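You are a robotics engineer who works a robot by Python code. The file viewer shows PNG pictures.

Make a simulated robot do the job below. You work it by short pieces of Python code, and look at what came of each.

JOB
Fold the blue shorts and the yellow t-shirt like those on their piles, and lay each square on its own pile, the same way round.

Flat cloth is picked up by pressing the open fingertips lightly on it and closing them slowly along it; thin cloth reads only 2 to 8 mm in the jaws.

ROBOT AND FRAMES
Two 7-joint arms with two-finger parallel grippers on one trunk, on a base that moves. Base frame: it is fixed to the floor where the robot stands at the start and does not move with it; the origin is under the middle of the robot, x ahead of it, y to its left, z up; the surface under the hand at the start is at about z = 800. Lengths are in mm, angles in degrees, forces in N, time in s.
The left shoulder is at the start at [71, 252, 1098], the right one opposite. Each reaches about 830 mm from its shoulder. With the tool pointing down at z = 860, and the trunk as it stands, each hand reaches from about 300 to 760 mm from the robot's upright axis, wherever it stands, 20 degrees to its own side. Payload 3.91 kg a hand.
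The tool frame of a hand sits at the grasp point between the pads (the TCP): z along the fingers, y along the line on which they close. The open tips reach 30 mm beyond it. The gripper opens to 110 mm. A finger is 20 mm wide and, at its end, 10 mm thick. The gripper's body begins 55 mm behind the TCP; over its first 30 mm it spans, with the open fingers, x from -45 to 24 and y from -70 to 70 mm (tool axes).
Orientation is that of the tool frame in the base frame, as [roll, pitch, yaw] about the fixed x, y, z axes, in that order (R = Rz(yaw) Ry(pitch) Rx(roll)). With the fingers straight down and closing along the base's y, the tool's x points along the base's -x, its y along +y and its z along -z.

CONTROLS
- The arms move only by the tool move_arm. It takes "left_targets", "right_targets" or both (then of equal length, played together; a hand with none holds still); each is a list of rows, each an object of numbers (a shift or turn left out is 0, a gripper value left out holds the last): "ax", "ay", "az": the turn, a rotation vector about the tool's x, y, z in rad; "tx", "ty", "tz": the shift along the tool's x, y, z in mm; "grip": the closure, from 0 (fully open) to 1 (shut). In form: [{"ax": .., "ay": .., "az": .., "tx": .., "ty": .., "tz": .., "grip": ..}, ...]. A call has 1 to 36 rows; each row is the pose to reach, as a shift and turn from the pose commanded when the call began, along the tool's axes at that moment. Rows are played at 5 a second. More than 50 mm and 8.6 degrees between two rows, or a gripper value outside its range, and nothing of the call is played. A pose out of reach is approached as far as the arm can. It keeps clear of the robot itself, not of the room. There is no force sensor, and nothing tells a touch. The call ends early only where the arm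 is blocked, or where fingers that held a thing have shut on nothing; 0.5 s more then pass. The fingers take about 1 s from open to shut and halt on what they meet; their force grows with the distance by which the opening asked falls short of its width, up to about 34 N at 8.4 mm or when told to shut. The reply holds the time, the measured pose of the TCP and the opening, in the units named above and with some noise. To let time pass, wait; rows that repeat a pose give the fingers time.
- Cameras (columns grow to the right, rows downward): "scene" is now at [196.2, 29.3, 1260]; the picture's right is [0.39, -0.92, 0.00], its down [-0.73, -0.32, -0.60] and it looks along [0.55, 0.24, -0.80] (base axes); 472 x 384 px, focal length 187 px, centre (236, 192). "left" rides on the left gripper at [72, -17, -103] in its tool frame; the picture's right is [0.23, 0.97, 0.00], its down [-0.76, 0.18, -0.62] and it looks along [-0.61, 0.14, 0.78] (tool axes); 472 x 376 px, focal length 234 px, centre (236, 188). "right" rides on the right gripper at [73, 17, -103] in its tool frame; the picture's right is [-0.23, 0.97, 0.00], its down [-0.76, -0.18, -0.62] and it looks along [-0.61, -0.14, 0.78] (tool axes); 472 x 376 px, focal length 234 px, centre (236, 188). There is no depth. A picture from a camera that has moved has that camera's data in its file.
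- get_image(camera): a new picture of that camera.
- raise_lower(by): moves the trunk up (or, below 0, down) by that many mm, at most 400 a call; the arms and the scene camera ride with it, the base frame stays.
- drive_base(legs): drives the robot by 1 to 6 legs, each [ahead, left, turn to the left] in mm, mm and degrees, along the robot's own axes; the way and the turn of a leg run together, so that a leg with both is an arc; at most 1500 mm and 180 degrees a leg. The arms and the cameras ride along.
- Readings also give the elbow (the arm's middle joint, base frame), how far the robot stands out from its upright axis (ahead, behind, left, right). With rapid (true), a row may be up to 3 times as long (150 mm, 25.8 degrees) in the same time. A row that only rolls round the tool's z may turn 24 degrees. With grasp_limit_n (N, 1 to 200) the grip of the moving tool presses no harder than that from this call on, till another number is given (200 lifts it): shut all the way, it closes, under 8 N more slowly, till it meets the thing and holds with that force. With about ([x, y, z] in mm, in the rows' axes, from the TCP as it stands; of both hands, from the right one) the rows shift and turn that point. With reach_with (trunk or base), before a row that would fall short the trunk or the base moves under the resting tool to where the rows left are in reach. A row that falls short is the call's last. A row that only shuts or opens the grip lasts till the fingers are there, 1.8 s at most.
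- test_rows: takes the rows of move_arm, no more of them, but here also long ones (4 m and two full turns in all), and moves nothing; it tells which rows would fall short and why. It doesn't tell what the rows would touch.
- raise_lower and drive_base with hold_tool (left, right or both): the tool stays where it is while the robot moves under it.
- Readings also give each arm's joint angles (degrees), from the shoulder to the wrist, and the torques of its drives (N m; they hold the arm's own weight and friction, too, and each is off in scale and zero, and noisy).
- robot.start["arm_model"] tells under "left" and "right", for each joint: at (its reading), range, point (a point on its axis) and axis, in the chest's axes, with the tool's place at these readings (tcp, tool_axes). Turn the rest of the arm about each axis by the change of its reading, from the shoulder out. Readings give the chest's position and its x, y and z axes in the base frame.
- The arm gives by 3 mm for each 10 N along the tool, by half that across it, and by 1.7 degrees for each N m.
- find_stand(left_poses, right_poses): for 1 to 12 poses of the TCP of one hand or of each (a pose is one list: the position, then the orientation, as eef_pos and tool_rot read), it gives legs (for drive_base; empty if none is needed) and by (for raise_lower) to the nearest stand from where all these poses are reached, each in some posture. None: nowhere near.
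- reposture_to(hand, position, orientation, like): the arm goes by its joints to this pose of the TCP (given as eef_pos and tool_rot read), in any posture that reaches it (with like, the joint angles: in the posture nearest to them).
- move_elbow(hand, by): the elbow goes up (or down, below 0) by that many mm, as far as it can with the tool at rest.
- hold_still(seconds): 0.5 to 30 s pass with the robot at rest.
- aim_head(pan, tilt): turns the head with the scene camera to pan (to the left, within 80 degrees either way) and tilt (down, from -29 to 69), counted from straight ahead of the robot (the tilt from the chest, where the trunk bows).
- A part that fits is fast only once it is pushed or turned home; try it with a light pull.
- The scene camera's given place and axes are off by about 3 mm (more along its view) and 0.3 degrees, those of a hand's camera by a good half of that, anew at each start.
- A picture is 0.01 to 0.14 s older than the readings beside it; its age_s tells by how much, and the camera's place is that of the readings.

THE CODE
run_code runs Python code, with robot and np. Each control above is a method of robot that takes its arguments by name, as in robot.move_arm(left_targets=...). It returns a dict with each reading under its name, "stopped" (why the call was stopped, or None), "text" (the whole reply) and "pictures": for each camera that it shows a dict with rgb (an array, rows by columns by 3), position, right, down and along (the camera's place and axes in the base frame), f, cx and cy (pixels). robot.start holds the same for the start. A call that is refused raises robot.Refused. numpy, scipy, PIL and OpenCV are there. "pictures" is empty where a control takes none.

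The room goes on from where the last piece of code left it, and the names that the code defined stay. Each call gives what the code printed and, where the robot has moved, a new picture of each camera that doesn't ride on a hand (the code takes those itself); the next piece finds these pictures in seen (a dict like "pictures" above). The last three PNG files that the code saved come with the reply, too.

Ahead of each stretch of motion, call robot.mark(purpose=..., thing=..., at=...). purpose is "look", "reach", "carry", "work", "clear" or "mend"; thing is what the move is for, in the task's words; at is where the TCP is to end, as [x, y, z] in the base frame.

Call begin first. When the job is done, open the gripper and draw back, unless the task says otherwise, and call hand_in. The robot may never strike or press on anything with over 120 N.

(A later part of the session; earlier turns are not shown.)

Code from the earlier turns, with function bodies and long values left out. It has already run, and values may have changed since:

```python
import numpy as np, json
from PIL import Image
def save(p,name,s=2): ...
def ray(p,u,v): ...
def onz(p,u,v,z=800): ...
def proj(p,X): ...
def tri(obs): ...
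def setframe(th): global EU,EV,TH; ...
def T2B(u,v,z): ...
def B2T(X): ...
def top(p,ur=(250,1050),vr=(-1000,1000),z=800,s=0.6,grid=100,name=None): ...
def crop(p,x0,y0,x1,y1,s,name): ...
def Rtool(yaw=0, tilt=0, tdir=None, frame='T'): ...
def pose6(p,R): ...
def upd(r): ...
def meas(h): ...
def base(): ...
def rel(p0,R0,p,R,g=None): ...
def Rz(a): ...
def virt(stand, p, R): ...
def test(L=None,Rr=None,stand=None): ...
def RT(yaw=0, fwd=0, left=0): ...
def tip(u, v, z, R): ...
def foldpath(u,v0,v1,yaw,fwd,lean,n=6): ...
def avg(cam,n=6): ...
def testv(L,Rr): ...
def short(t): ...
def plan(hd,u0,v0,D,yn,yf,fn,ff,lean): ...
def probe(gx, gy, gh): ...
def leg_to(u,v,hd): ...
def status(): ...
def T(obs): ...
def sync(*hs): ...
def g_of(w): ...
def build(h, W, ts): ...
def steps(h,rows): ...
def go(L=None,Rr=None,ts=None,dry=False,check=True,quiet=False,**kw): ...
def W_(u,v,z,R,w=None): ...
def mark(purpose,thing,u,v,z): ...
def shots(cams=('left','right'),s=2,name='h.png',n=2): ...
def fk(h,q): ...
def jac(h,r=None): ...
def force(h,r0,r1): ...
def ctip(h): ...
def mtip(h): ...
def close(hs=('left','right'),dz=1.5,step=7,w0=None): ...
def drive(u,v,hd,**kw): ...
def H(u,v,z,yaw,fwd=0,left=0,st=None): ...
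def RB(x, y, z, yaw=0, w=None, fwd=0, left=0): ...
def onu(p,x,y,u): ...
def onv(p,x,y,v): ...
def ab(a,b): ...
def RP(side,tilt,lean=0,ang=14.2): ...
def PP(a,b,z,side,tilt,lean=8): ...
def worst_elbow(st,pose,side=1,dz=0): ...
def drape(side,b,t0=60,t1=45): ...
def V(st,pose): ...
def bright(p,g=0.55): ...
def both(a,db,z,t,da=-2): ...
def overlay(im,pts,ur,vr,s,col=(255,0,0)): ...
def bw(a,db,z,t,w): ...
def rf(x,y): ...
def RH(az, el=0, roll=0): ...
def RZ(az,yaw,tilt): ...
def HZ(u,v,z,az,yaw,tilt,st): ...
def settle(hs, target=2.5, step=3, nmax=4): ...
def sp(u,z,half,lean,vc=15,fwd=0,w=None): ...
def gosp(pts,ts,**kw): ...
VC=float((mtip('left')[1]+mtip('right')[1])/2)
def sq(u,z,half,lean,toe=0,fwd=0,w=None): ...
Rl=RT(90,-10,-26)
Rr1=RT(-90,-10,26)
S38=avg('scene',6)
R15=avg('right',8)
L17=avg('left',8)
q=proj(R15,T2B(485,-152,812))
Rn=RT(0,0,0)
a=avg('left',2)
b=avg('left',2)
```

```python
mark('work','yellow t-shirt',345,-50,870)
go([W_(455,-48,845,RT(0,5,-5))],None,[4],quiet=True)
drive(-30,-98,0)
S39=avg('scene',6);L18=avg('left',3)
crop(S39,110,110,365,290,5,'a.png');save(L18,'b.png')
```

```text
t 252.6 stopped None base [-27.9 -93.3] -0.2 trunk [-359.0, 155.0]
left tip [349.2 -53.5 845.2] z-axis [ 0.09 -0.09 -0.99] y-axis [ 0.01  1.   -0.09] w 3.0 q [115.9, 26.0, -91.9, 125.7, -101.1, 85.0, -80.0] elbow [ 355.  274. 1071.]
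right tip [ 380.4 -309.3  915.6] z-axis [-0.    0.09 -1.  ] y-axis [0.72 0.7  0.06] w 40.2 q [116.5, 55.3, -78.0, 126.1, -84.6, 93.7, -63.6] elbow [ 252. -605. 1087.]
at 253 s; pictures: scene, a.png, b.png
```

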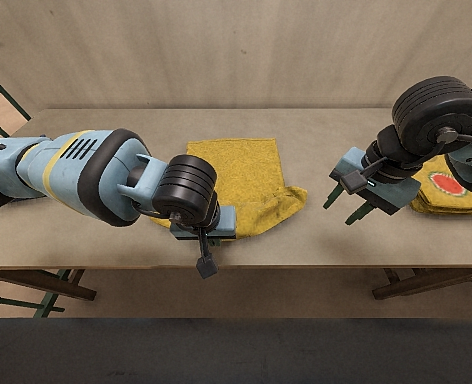

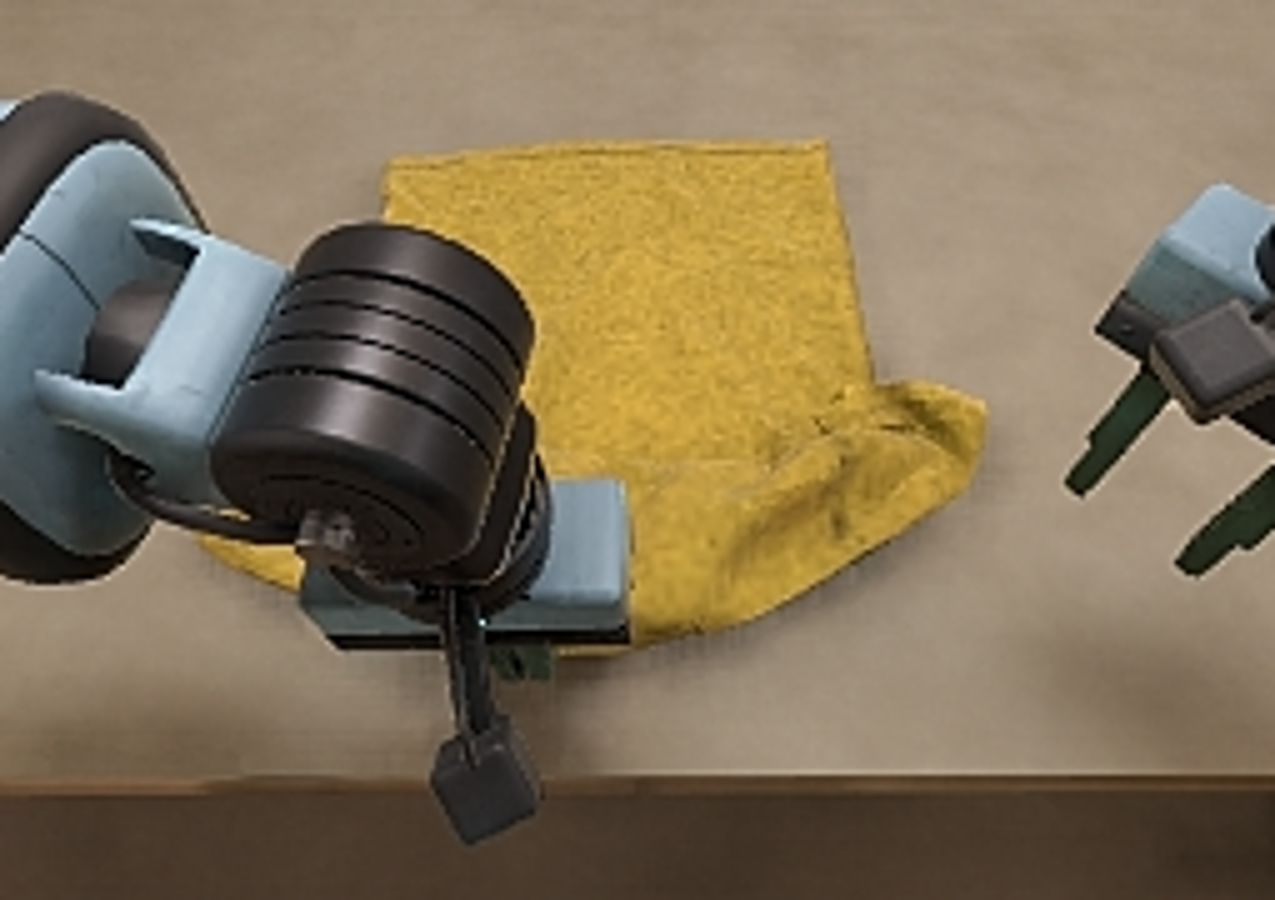

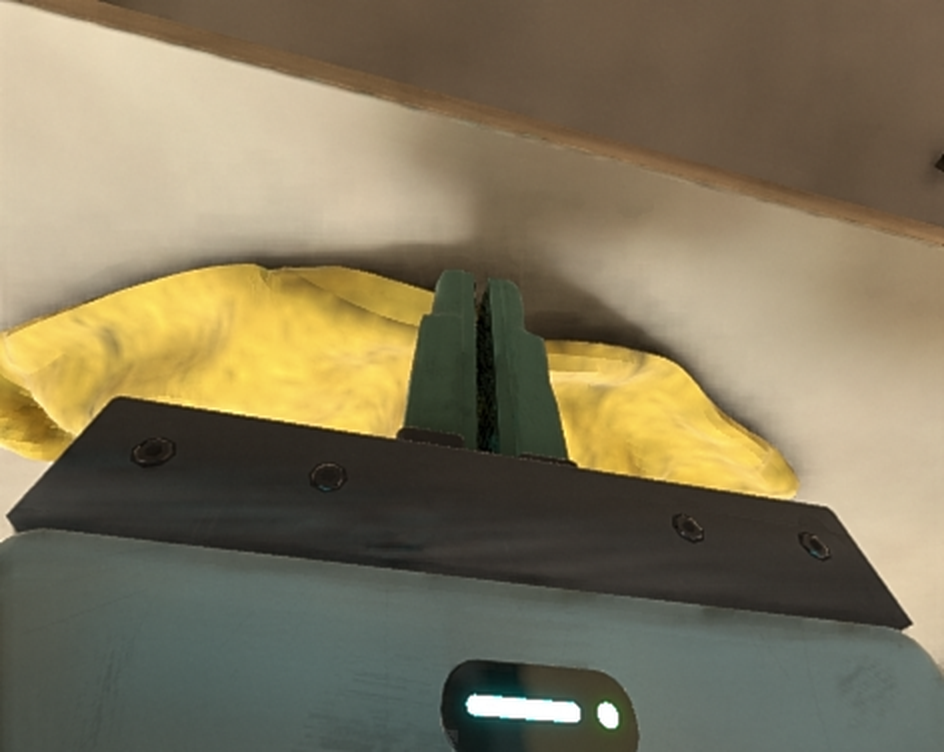

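```python
go([W_(335,-50,825,RT(0,0,-5)),W_(332,-50,810,RT(0,0,-5))],None,[3,5],quiet=True)
mark('clear','yellow t-shirt',440,200,980)
go([W_(332,-50,810,RT(0,0,-5),34),W_(334,-48,860,RT(0,0,-5),34),W_(430,200,950,RT(25,0,-5),46)],[W_(380,-309,916,RT(-45,0,5))]*2+[W_(430,-400,950,RT(-25,0,5),46)],[2,5,13])
r=upd(robot.aim_head(pan=0,tilt=50))
S40=avg('scene',8)
crop(S40,130,130,335,275,6,'a.png')
top(S40,(290,850),(-400,200),803,1.7,50,name='b.png');
```

```text
rows 15
t 257.4 stopped None base [-28.3 -93.2] -0.2 trunk [-359.0, 155.0]
left tip [429.9 201.5 949.9] z-axis [-0.   -0.09 -1.  ] y-axis [-0.42  0.9  -0.08] w 44.9 q [123.5, 63.3, -80.7, 113.9, -80.1, 96.4, -102.7] elbow [ 220.  440. 1109.]
right tip [ 429.8 -399.7  949.3] z-axis [-0.    0.09 -1.  ] y-axis [0.42 0.9  0.08] w 46.2 q [117.6, 62.4, -73.6, 112.9, -82.1, 99.8, -103.9] elbow [ 217. -630. 1095.]
at 258 s; pictures: scene, a.png, b.png
```

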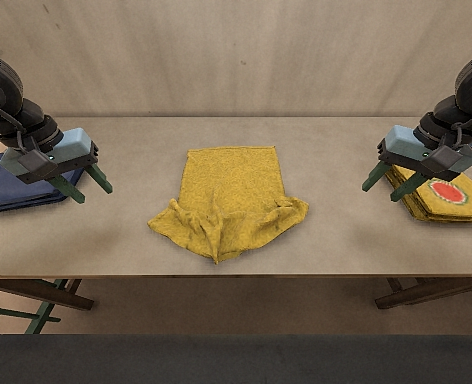

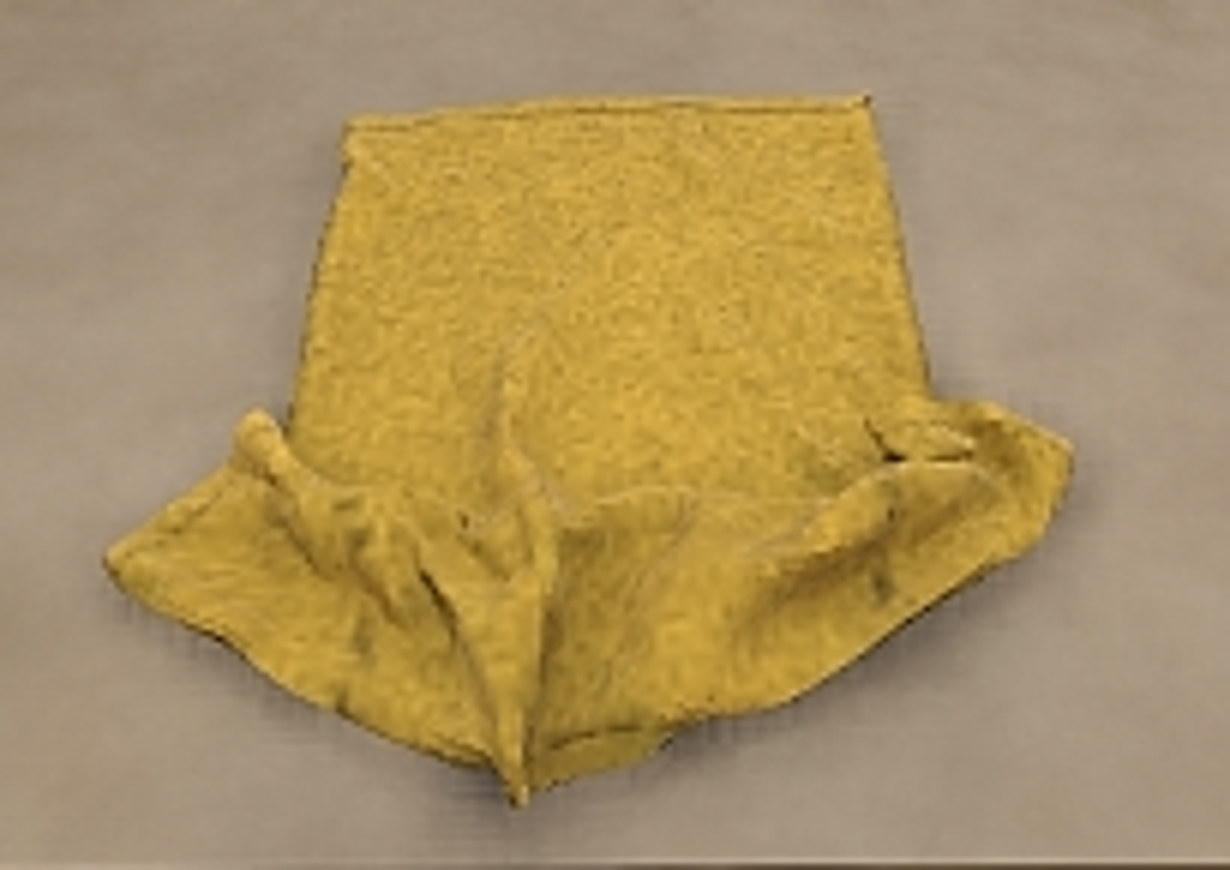

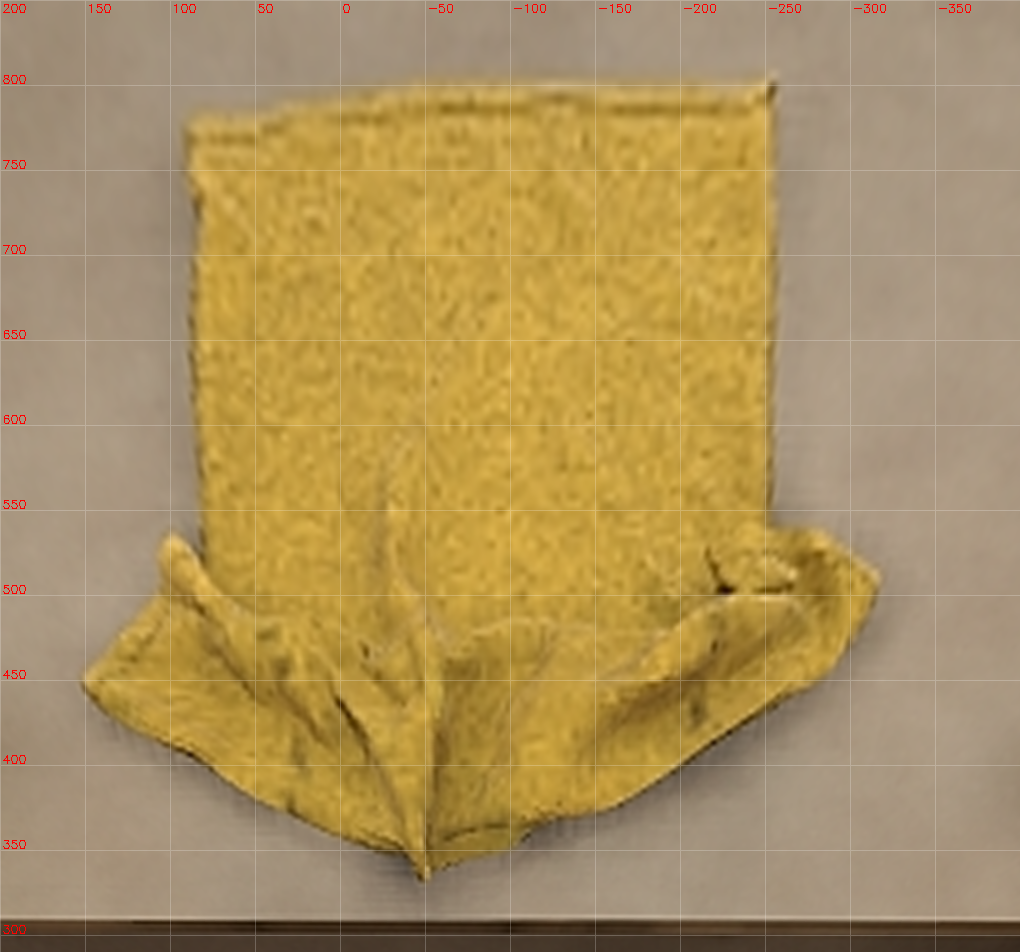

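```python
mark('reach','yellow t-shirt',417,-196,880)
Rl=RT(66,0,-12);Rr1=RT(-58,0,12)
go([W_(392,22,870,Rl,44)],[W_(418,-198,870,Rr1,44)],[9])
L19=avg('left',4);R16=avg('right',4)
a=top(L19,(320,560),(-120,180),806,2.6,20);b=top(R16,(320,560),(-360,-60),806,2.6,20)
Image.fromarray(np.hstack([a,b])).save('b.png')
```

```text
rows 9
t 260.9 stopped None base [-28.3 -93.3] -0.2 trunk [-359.0, 155.0]
left tip [392.3  21.8 869.8] z-axis [-0.   -0.21 -0.98] y-axis [-0.91  0.4  -0.08] w 44.9 q [114.9, 43.6, -85.9, 122.6, -90.6, 80.7, -35.3] elbow [ 306.  363. 1074.]
right tip [ 418.3 -197.6  869.2] z-axis [-0.    0.21 -0.98] y-axis [0.85 0.52 0.11] w 43.2 q [110.5, 38.3, -80.5, 115.4, -92.3, 84.9, -46.3] elbow [ 316. -531. 1053.]
at 261 s; pictures: scene, b.png
```

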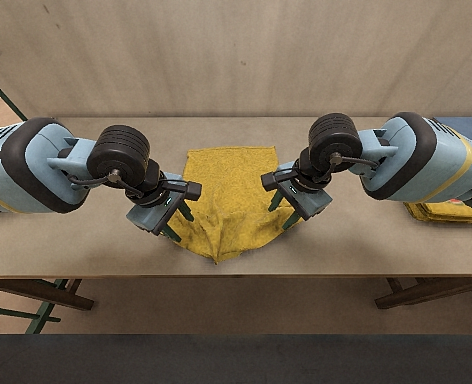

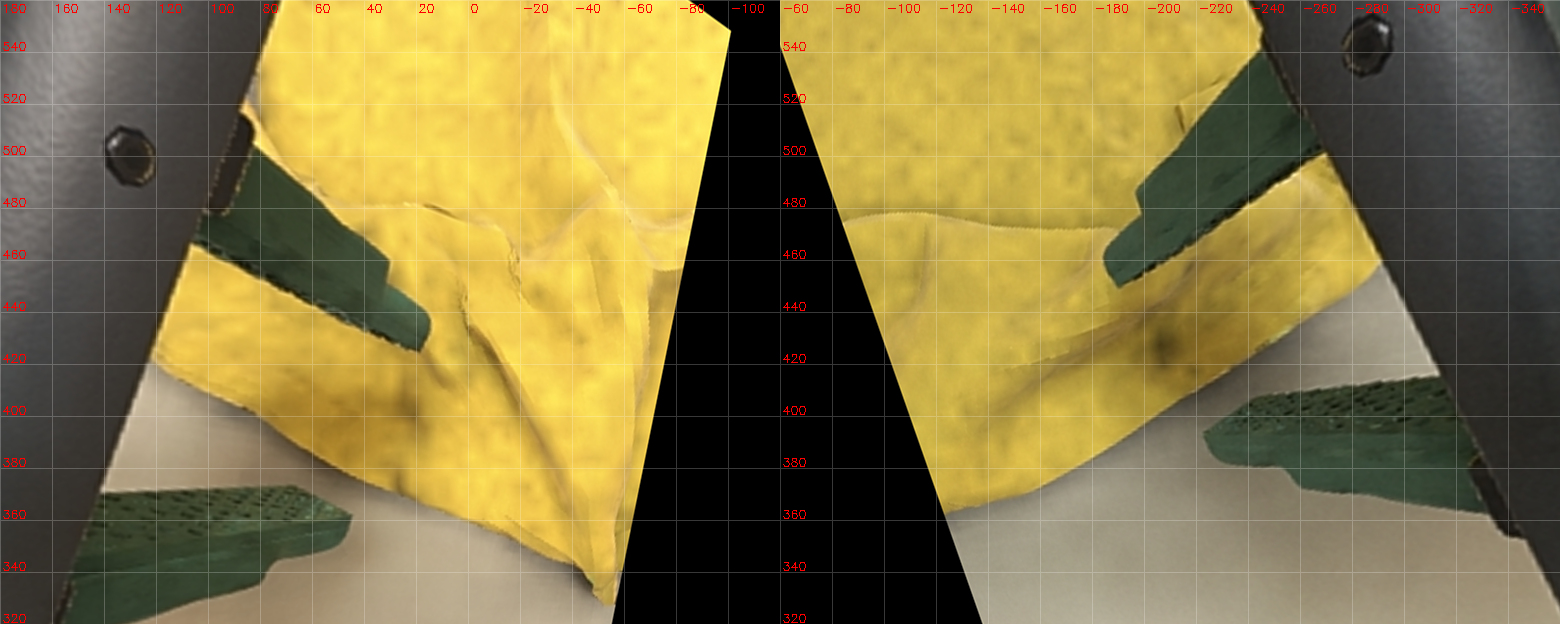

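```python
Rl=RT(66,0,-5);Rr1=RT(-58,0,5)
go([W_(386,20,815,Rl,48),W_(386,20,801.5,Rl,48)],[W_(419,-199,815,Rr1,48),W_(419,-199,801,Rr1,48)],[4,6],quiet=True)
settle(('left','right'),2.0)
close(dz=0.5,step=17)
shots(s=1.6);
```

```text
{'left': (np.float64(801.5), np.float64(2.2)), 'right': (np.float64(801.0), np.float64(0.5))}
{'left': (np.float64(801.5), np.float64(2.2)), 'right': (np.float64(798.0), np.float64(3.0))}
t 265.7 stopped None base [-28.3 -93.3] -0.2 trunk [-359.0, 155.0]
left tip [386.6  19.7 804.4] z-axis [ 0.   -0.09 -1.  ] y-axis [-0.91  0.41 -0.04] w 3.5 q [111.2, 38.6, -93.2, 120.6, -100.0, 81.0, -31.2] elbow [ 320.  339. 1050.]
right tip [ 419.5 -198.2  801.9] z-axis [ 0.    0.09 -1.  ] y-axis [0.85 0.53 0.05] w 4.4 q [107.0, 34.3, -87.6, 112.1, -100.8, 84.2, -44.6] elbow [ 324. -512. 1030.]
at 266 s; pictures: scene, h.png
```

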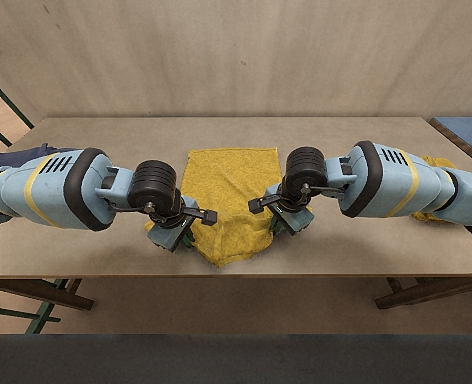

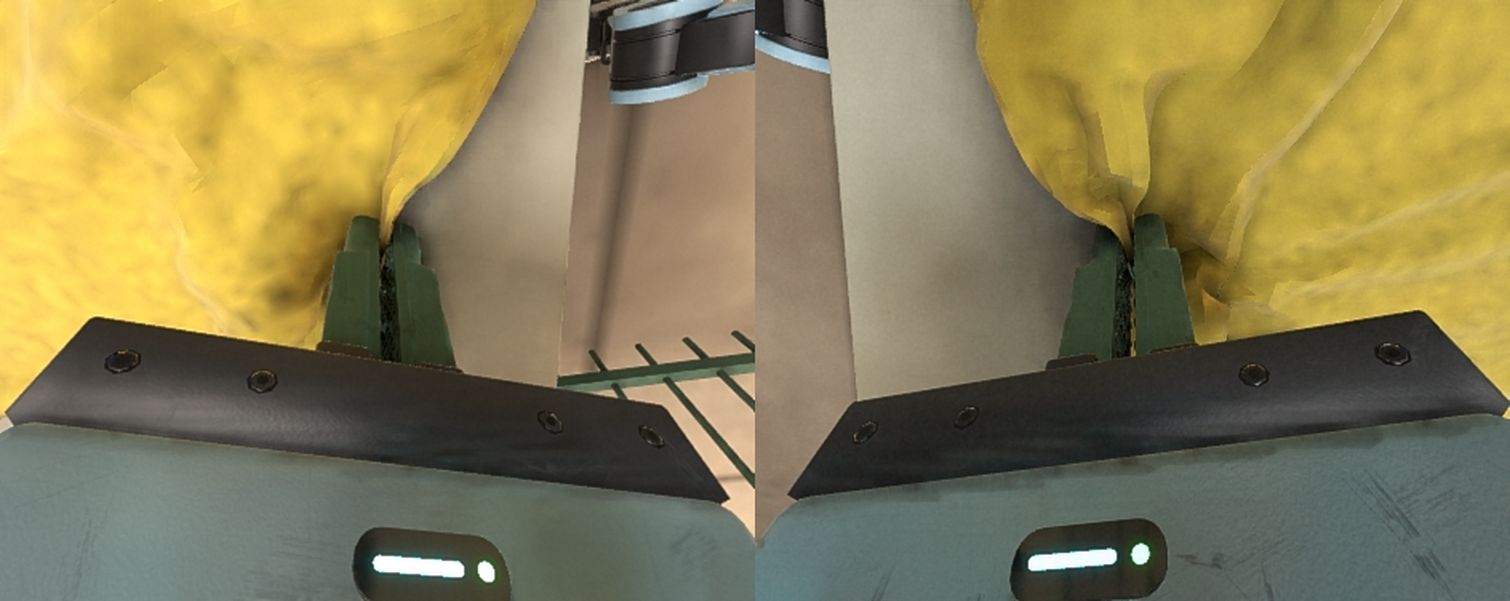

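```python
mark('work','yellow t-shirt',560,-230,1310)
VC=-90
def sh(u,z,half,lean,toe=0,fwd=0,w=None,yaw=80):
    return W_(u,VC+half,z,Rz(np.radians(toe))@RT(yaw,fwd,-lean),w),W_(u,VC-half,z,Rz(np.radians(-toe))@RT(-yaw,fwd,lean),w)
gosp([sh(420,900,125,15,yaw=70),sh(490,1100,136,35,5,10,yaw=78),sh(560,1295,139,50,15,20)],[4,10,17])
drive(90,-90,0)
r=upd(robot.aim_head(pan=0,tilt=27))
S41=avg('scene',2);crop(S41,90,40,380,320,4,'a.png')
```

```text
rows 17
t 269.6 stopped None base [-28.3 -93.3] -0.2 trunk [-359.0, 155.0]
left tip [ 560.2   48.4 1295.2] z-axis [ 0.51 -0.61 -0.6 ] y-axis [-0.86 -0.38 -0.35] w 3.5 q [143.9, 39.2, -64.3, 81.4, -76.1, 79.0, -23.1] elbow [ 291.  345. 1217.]
right tip [ 560.6 -228.1 1295.7] z-axis [ 0.51  0.61 -0.6 ] y-axis [ 0.86 -0.38  0.35] w 3.9 q [140.6, 35.6, -58.7, 80.5, -80.3, 81.7, -22.1] elbow [ 301. -522. 1209.]
t 271.5 stopped None base [ 89.5 -94.7] -0.3 trunk [-359.0, 155.0]
left tip [ 680.6   53.  1295.9] z-axis [ 0.52 -0.61 -0.6 ] y-axis [-0.86 -0.38 -0.35] w 3.5 q [143.9, 39.2, -64.2, 81.4, -76.1, 79.0, -23.1] elbow [ 411.  348. 1217.]
right tip [ 682.  -223.8 1295.9] z-axis [ 0.51  0.61 -0.6 ] y-axis [ 0.86 -0.38  0.35] w 3.9 q [140.5, 35.6, -58.6, 80.5, -80.3, 81.7, -22.1] elbow [ 424. -518. 1209.]
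at 274 s; pictures: scene, a.png
```

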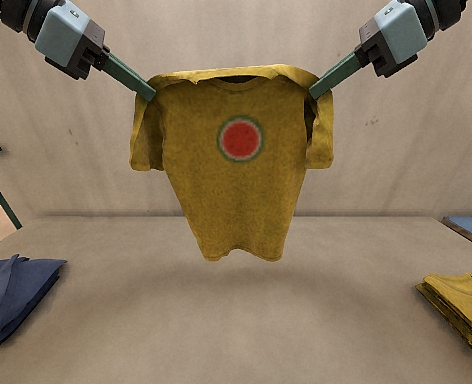

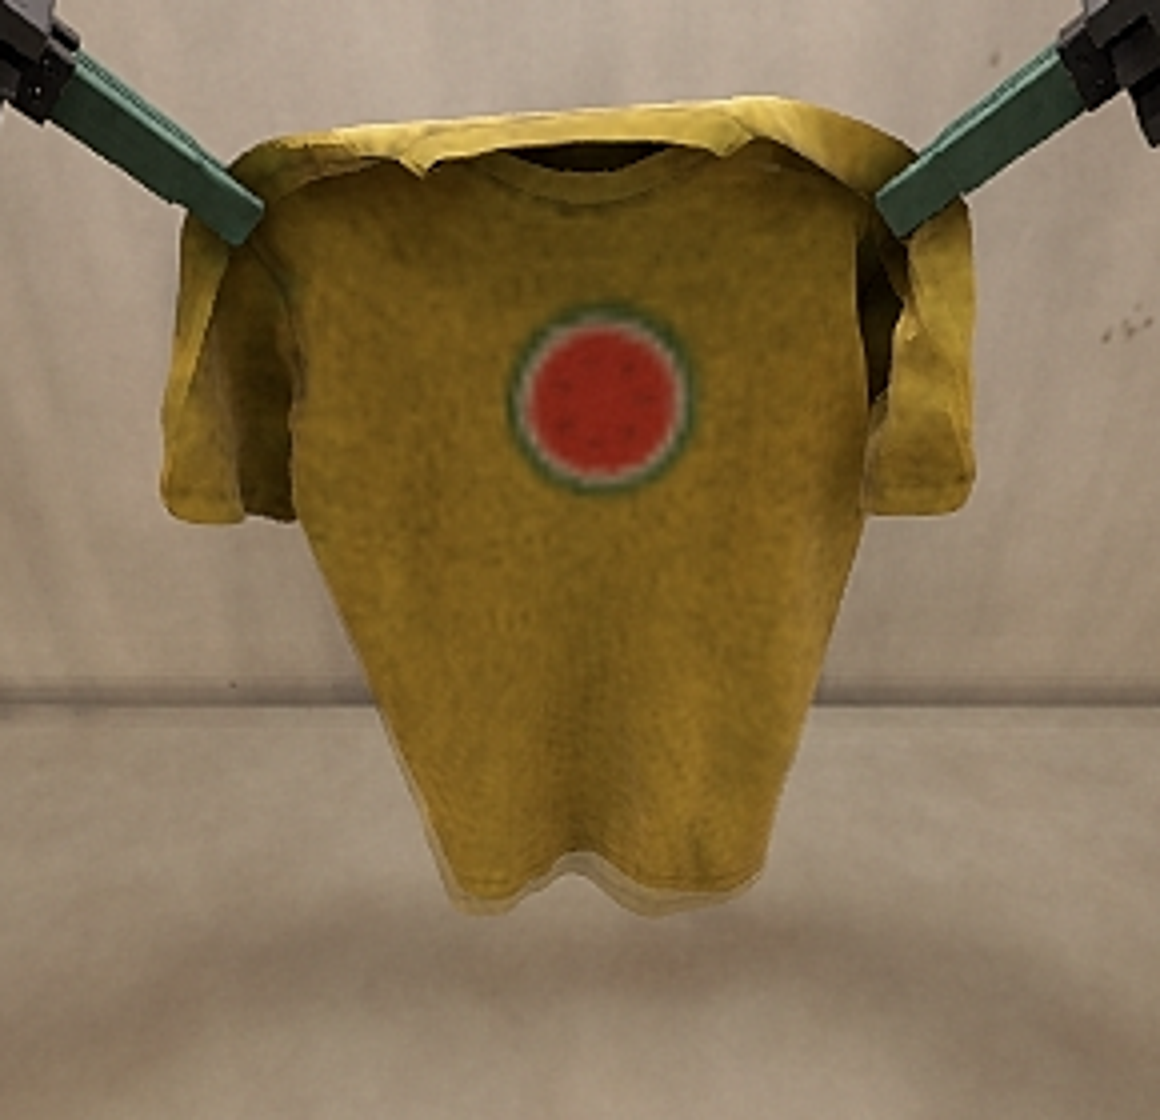

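```python
mark('work','yellow t-shirt',440,-232,850)
pts=[sh(790,1285,142,52,28,22),sh(865,1250,143,52,36,22),sh(862,1220,143,52,36,22),sh(820,1180,143,50,30,20),sh(700,1070,143,45,12,12),sh(570,945,143,35,3,3),sh(475,865,143,25,0,-3),sh(445,838,143,22,0,-5)]
gosp(pts,[4,8,10,13,19,25,30,33])
r=upd(robot.aim_head(pan=0,tilt=52))
S42=avg('scene',6)
crop(S42,110,130,365,310,5,'a.png')
shots(s=1.6);
```

```text
rows 33
t 281.0 stopped None base [ 89.7 -94.7] -0.3 trunk [-359.0, 155.0]
left tip [446.3  52.7 837.8] z-axis [-0.08 -0.37 -0.92] y-axis [-0.98  0.19  0.01] w 3.2 q [105.8, 58.0, -85.3, 134.0, -90.0, 69.9, -26.8] elbow [ 361.  426. 1047.]
right tip [ 445.5 -231.9  837.3] z-axis [-0.09  0.37 -0.92] y-axis [ 0.98  0.19 -0.02] w 3.7 q [100.1, 56.1, -78.8, 133.5, -91.1, 73.6, -26.3] elbow [ 361. -605. 1028.]
at 282 s; pictures: scene, a.png, h.png
```

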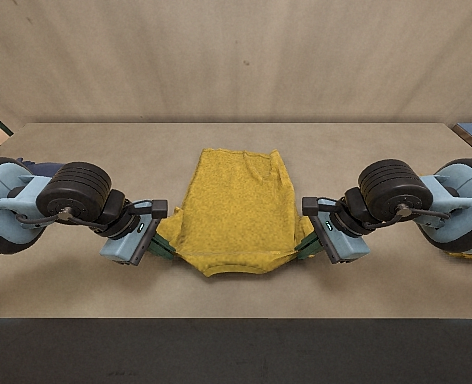

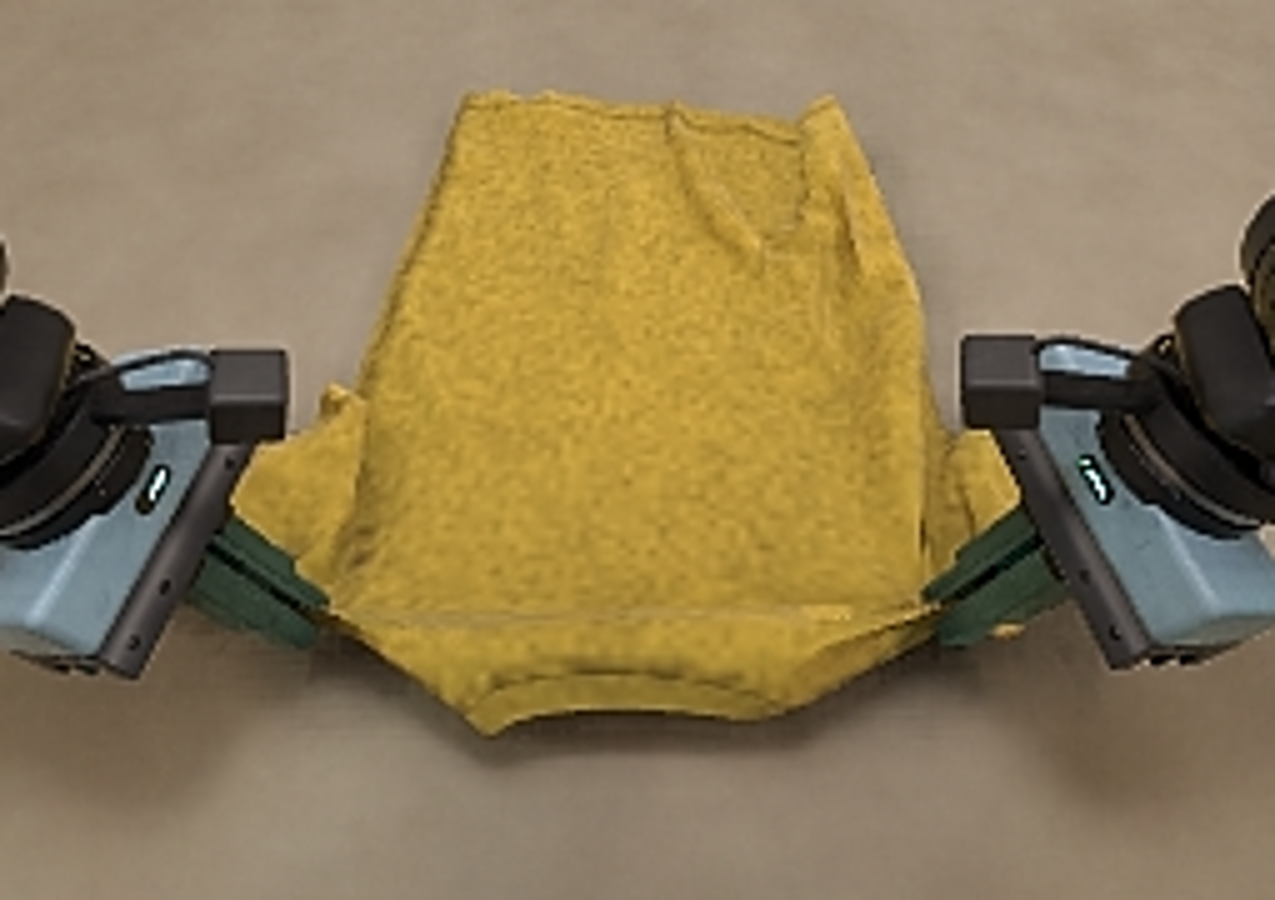

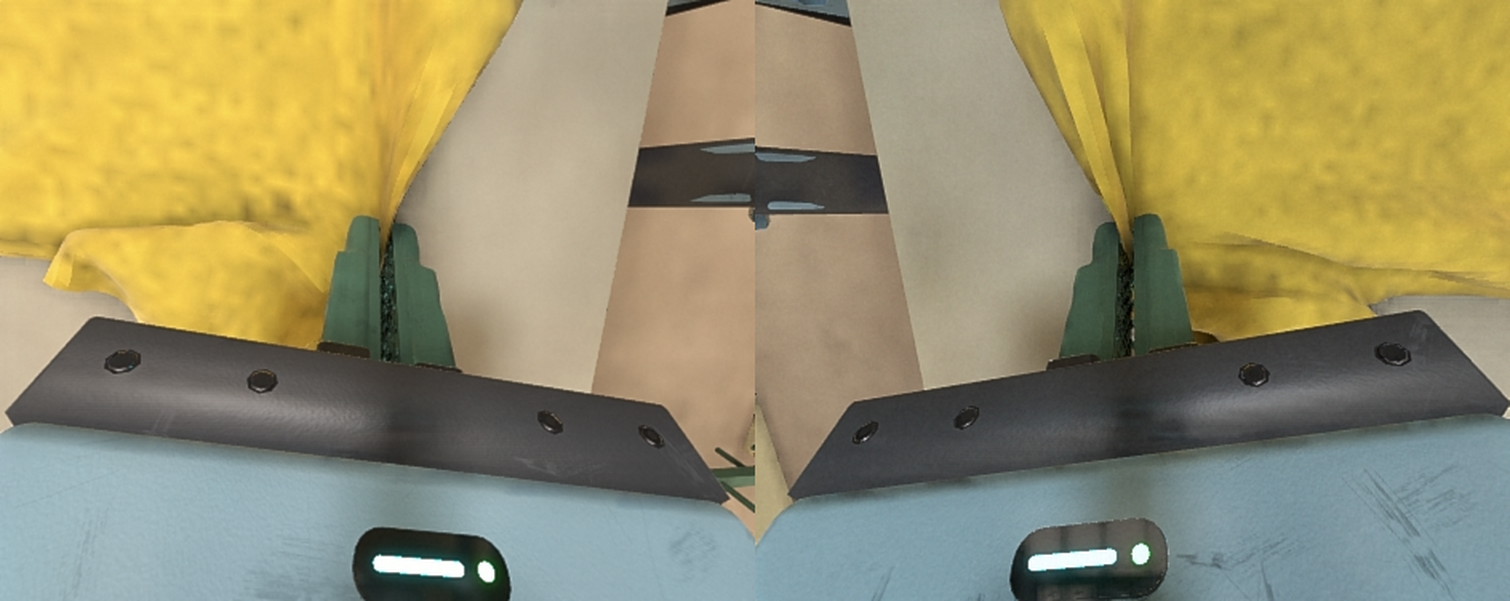

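```python
gosp([sh(438,811,143,20,0,-5)],[4],quiet=True)
mark('clear','yellow t-shirt',600,-380,960)
gosp([sh(438,812,143,20,0,-5,30),sh(440,860,160,18,0,0,34),sh(620,940,290,8,0,0,46,yaw=30)],[2,5,14])
S43=avg('scene',8)
crop(S43,130,130,345,300,6,'a.png')
top(S43,(350,910),(-400,200),803,1.7,50,name='b.png');
```

```text
rows 14
t 297.1 stopped None base [ 89.7 -94.7] -0.3 trunk [-359.0, 155.0]
left tip [620.6 200.  939.5] z-axis [-0.   -0.14 -0.99] y-axis [-0.5   0.86 -0.12] w 46.2 q [120.7, 55.1, -80.3, 97.7, -82.3, 94.6, -106.2] elbow [ 380.  415. 1103.]
right tip [ 620.6 -380.5  939.2] z-axis [ 0.    0.14 -0.99] y-axis [0.5  0.86 0.12] w 44.6 q [116.2, 53.6, -74.0, 97.7, -84.9, 97.4, -105.3] elbow [ 382. -596. 1088.]
at 297 s; pictures: scene, a.png, b.png
```

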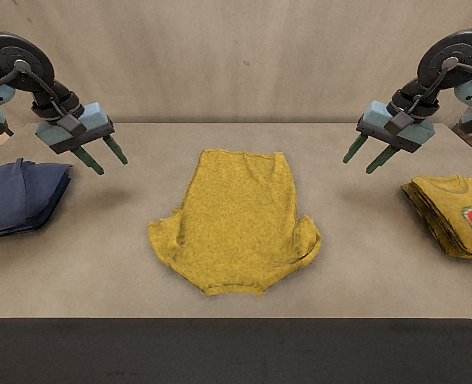

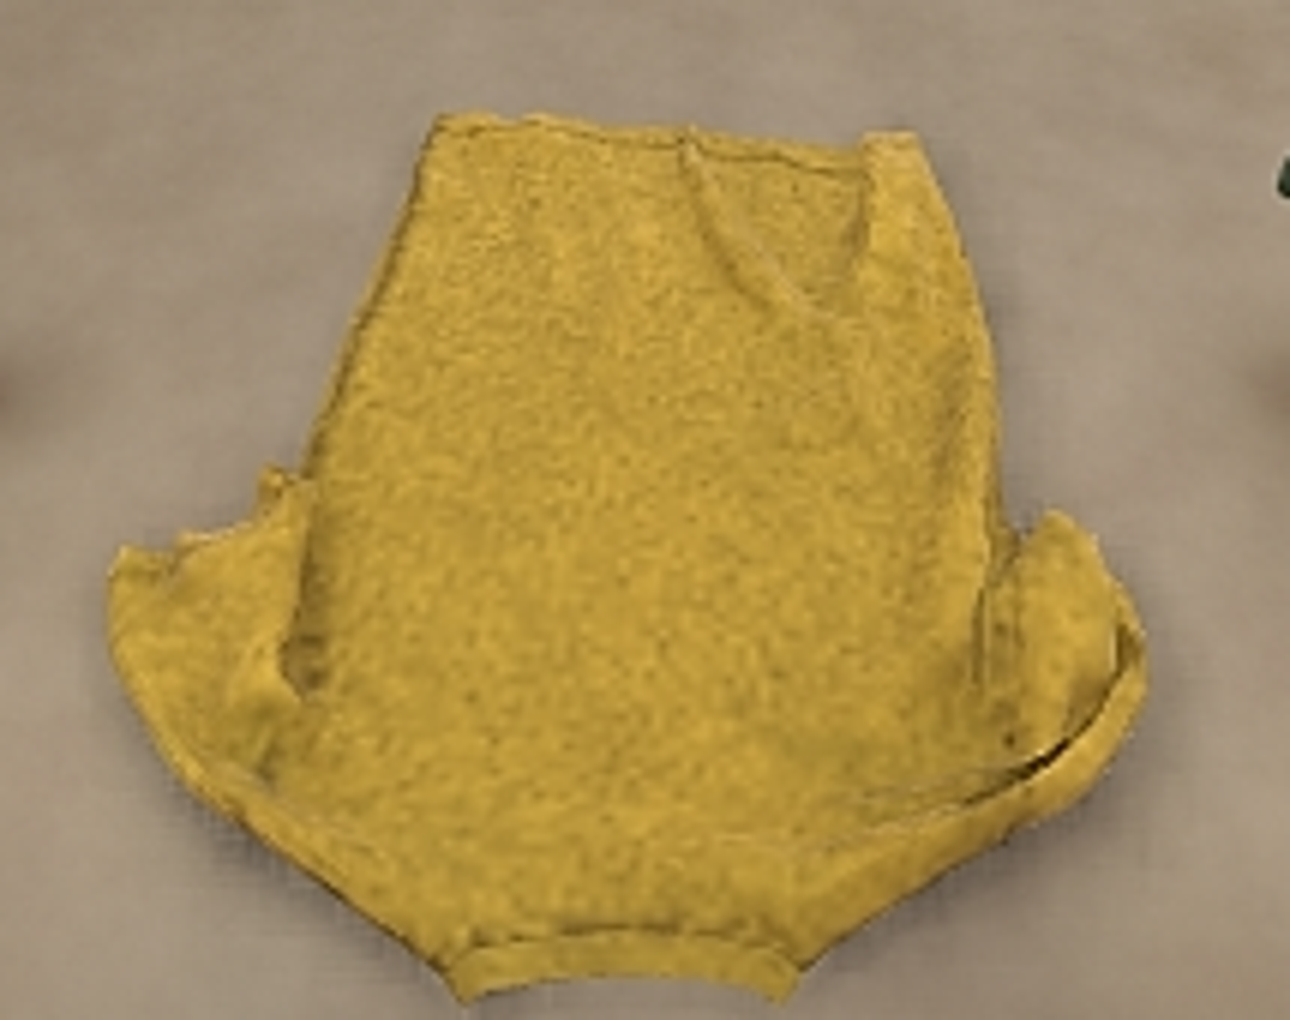

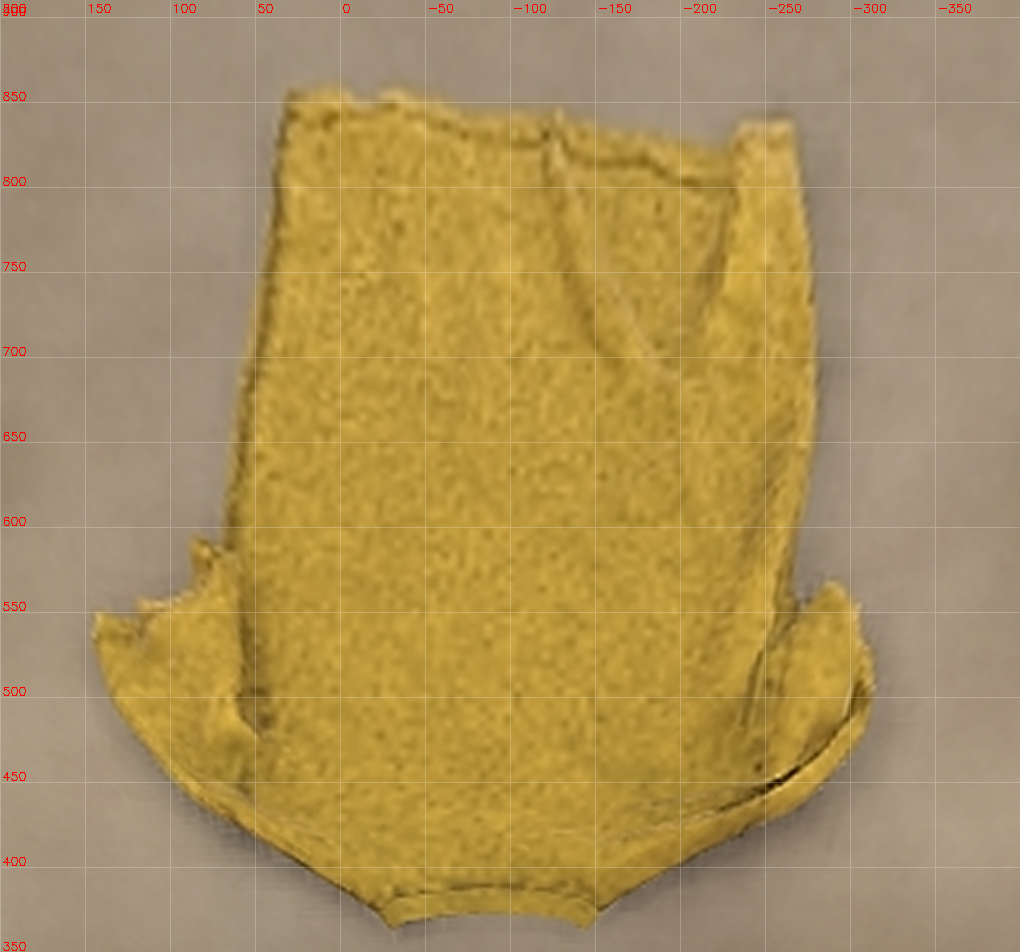

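```python
mark('reach','yellow t-shirt',815,-250,890)
go([W_(825,25,875,RT(0,22,-5),46)],[W_(810,-255,880,RT(0,22,5),46)],[9])
L20=avg('left',4);R17=avg('right',4)
a=top(L20,(690,890),(-120,120),806,3.2,20);b=top(R17,(690,890),(-340,-100),806,3.2,20)
Image.fromarray(np.hstack([a,b])).save('b.png')
Image.fromarray(np.hstack([L20['rgb'][:230][::-1,::-1],R17['rgb'][:230][::-1,::-1]])).resize((1888,460),Image.LANCZOS).save('a.png')
```

```text
rows 9
t 299.5 stopped None base [ 89.7 -94.7] -0.3 trunk [-359.0, 155.0]
left tip [825.3  25.  874.9] z-axis [ 0.37 -0.08 -0.92] y-axis [ 0.    1.   -0.09] w 46.2 q [116.2, 15.9, -85.3, 56.9, -106.3, 71.4, -136.4] elbow [ 492.  222. 1075.]
right tip [ 810.5 -254.8  879.6] z-axis [ 0.37  0.08 -0.92] y-axis [-0.    1.    0.09] w 44.6 q [113.6, 23.6, -80.1, 65.6, -109.4, 74.4, -137.1] elbow [ 477. -451. 1065.]
at 299 s; pictures: scene, b.png, a.png
```

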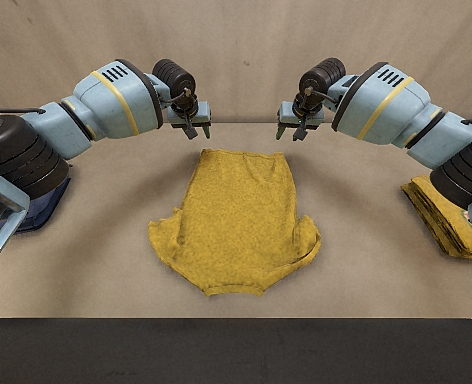

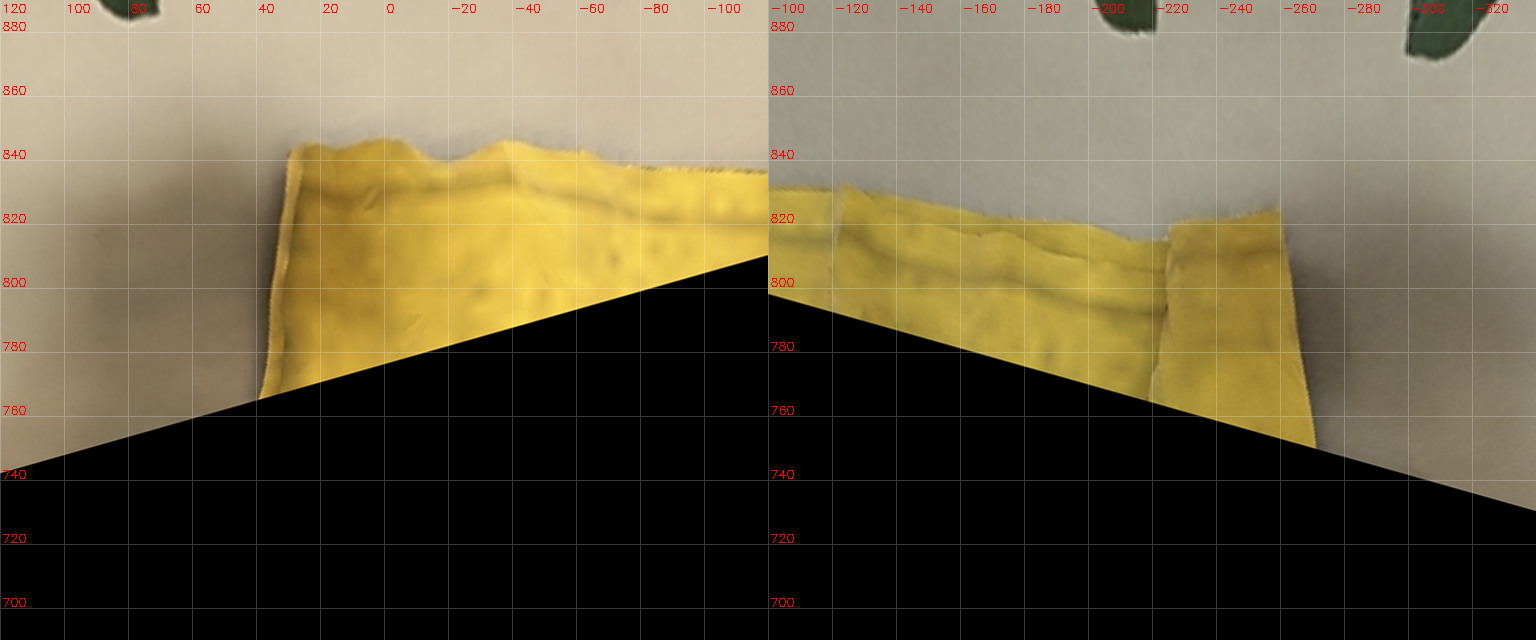

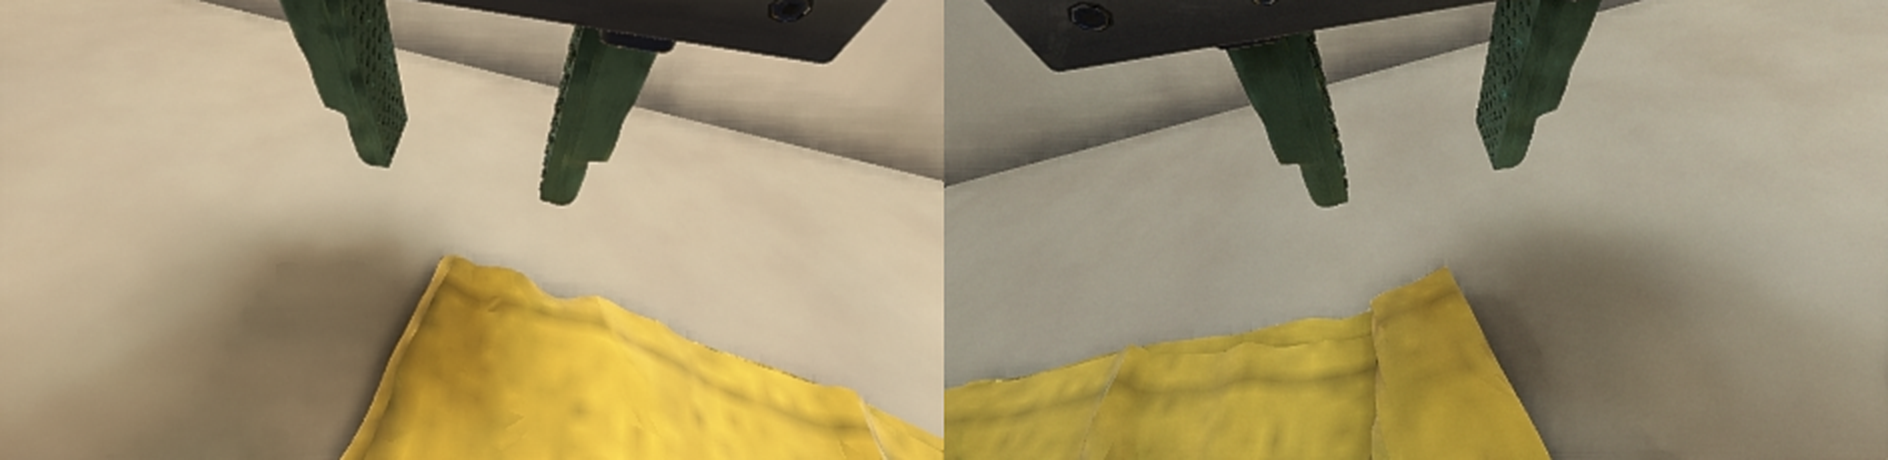

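```python
mark('work','yellow t-shirt',838,-252,835)
RhL=RT(0,22,0);RhR=RT(0,22,0)
go([W_(836,14,825,RhL,0),W_(836,14,805,RhL,0)],[W_(814,-251,830,RhR,0),W_(814,-251,803,RhR,0)],[5,8],quiet=True)
settle(('left','right'),1.8)
zl,zr=ctip('left')[2],ctip('right')[2]
a=shots(s=1.0,name='a.png')
r=go([W_(833,72,zl,RhL)],[W_(834,-252,zr,RhR)],[8],quiet=True)
print([(h,(mtip(h)-ctip(h)).round(1)) for h in ('left','right')])
S44=avg('scene',6)
shots(s=1.6)
top(S44,(350,910),(-400,200),803,1.7,50,name='b.png');
```

```text
{'left': (np.float64(805.0), np.float64(1.0)), 'right': (np.float64(803.0), np.float64(3.0))}
{'left': (np.float64(802.0), np.float64(3.6)), 'right': (np.float64(803.0), np.float64(3.1))}
[('left', array([-0.1, -3.7,  3.9])), ('right', array([-1. ,  1.7,  2.6]))]
at 304 s; pictures: scene, a.png, h.png, b.png
```

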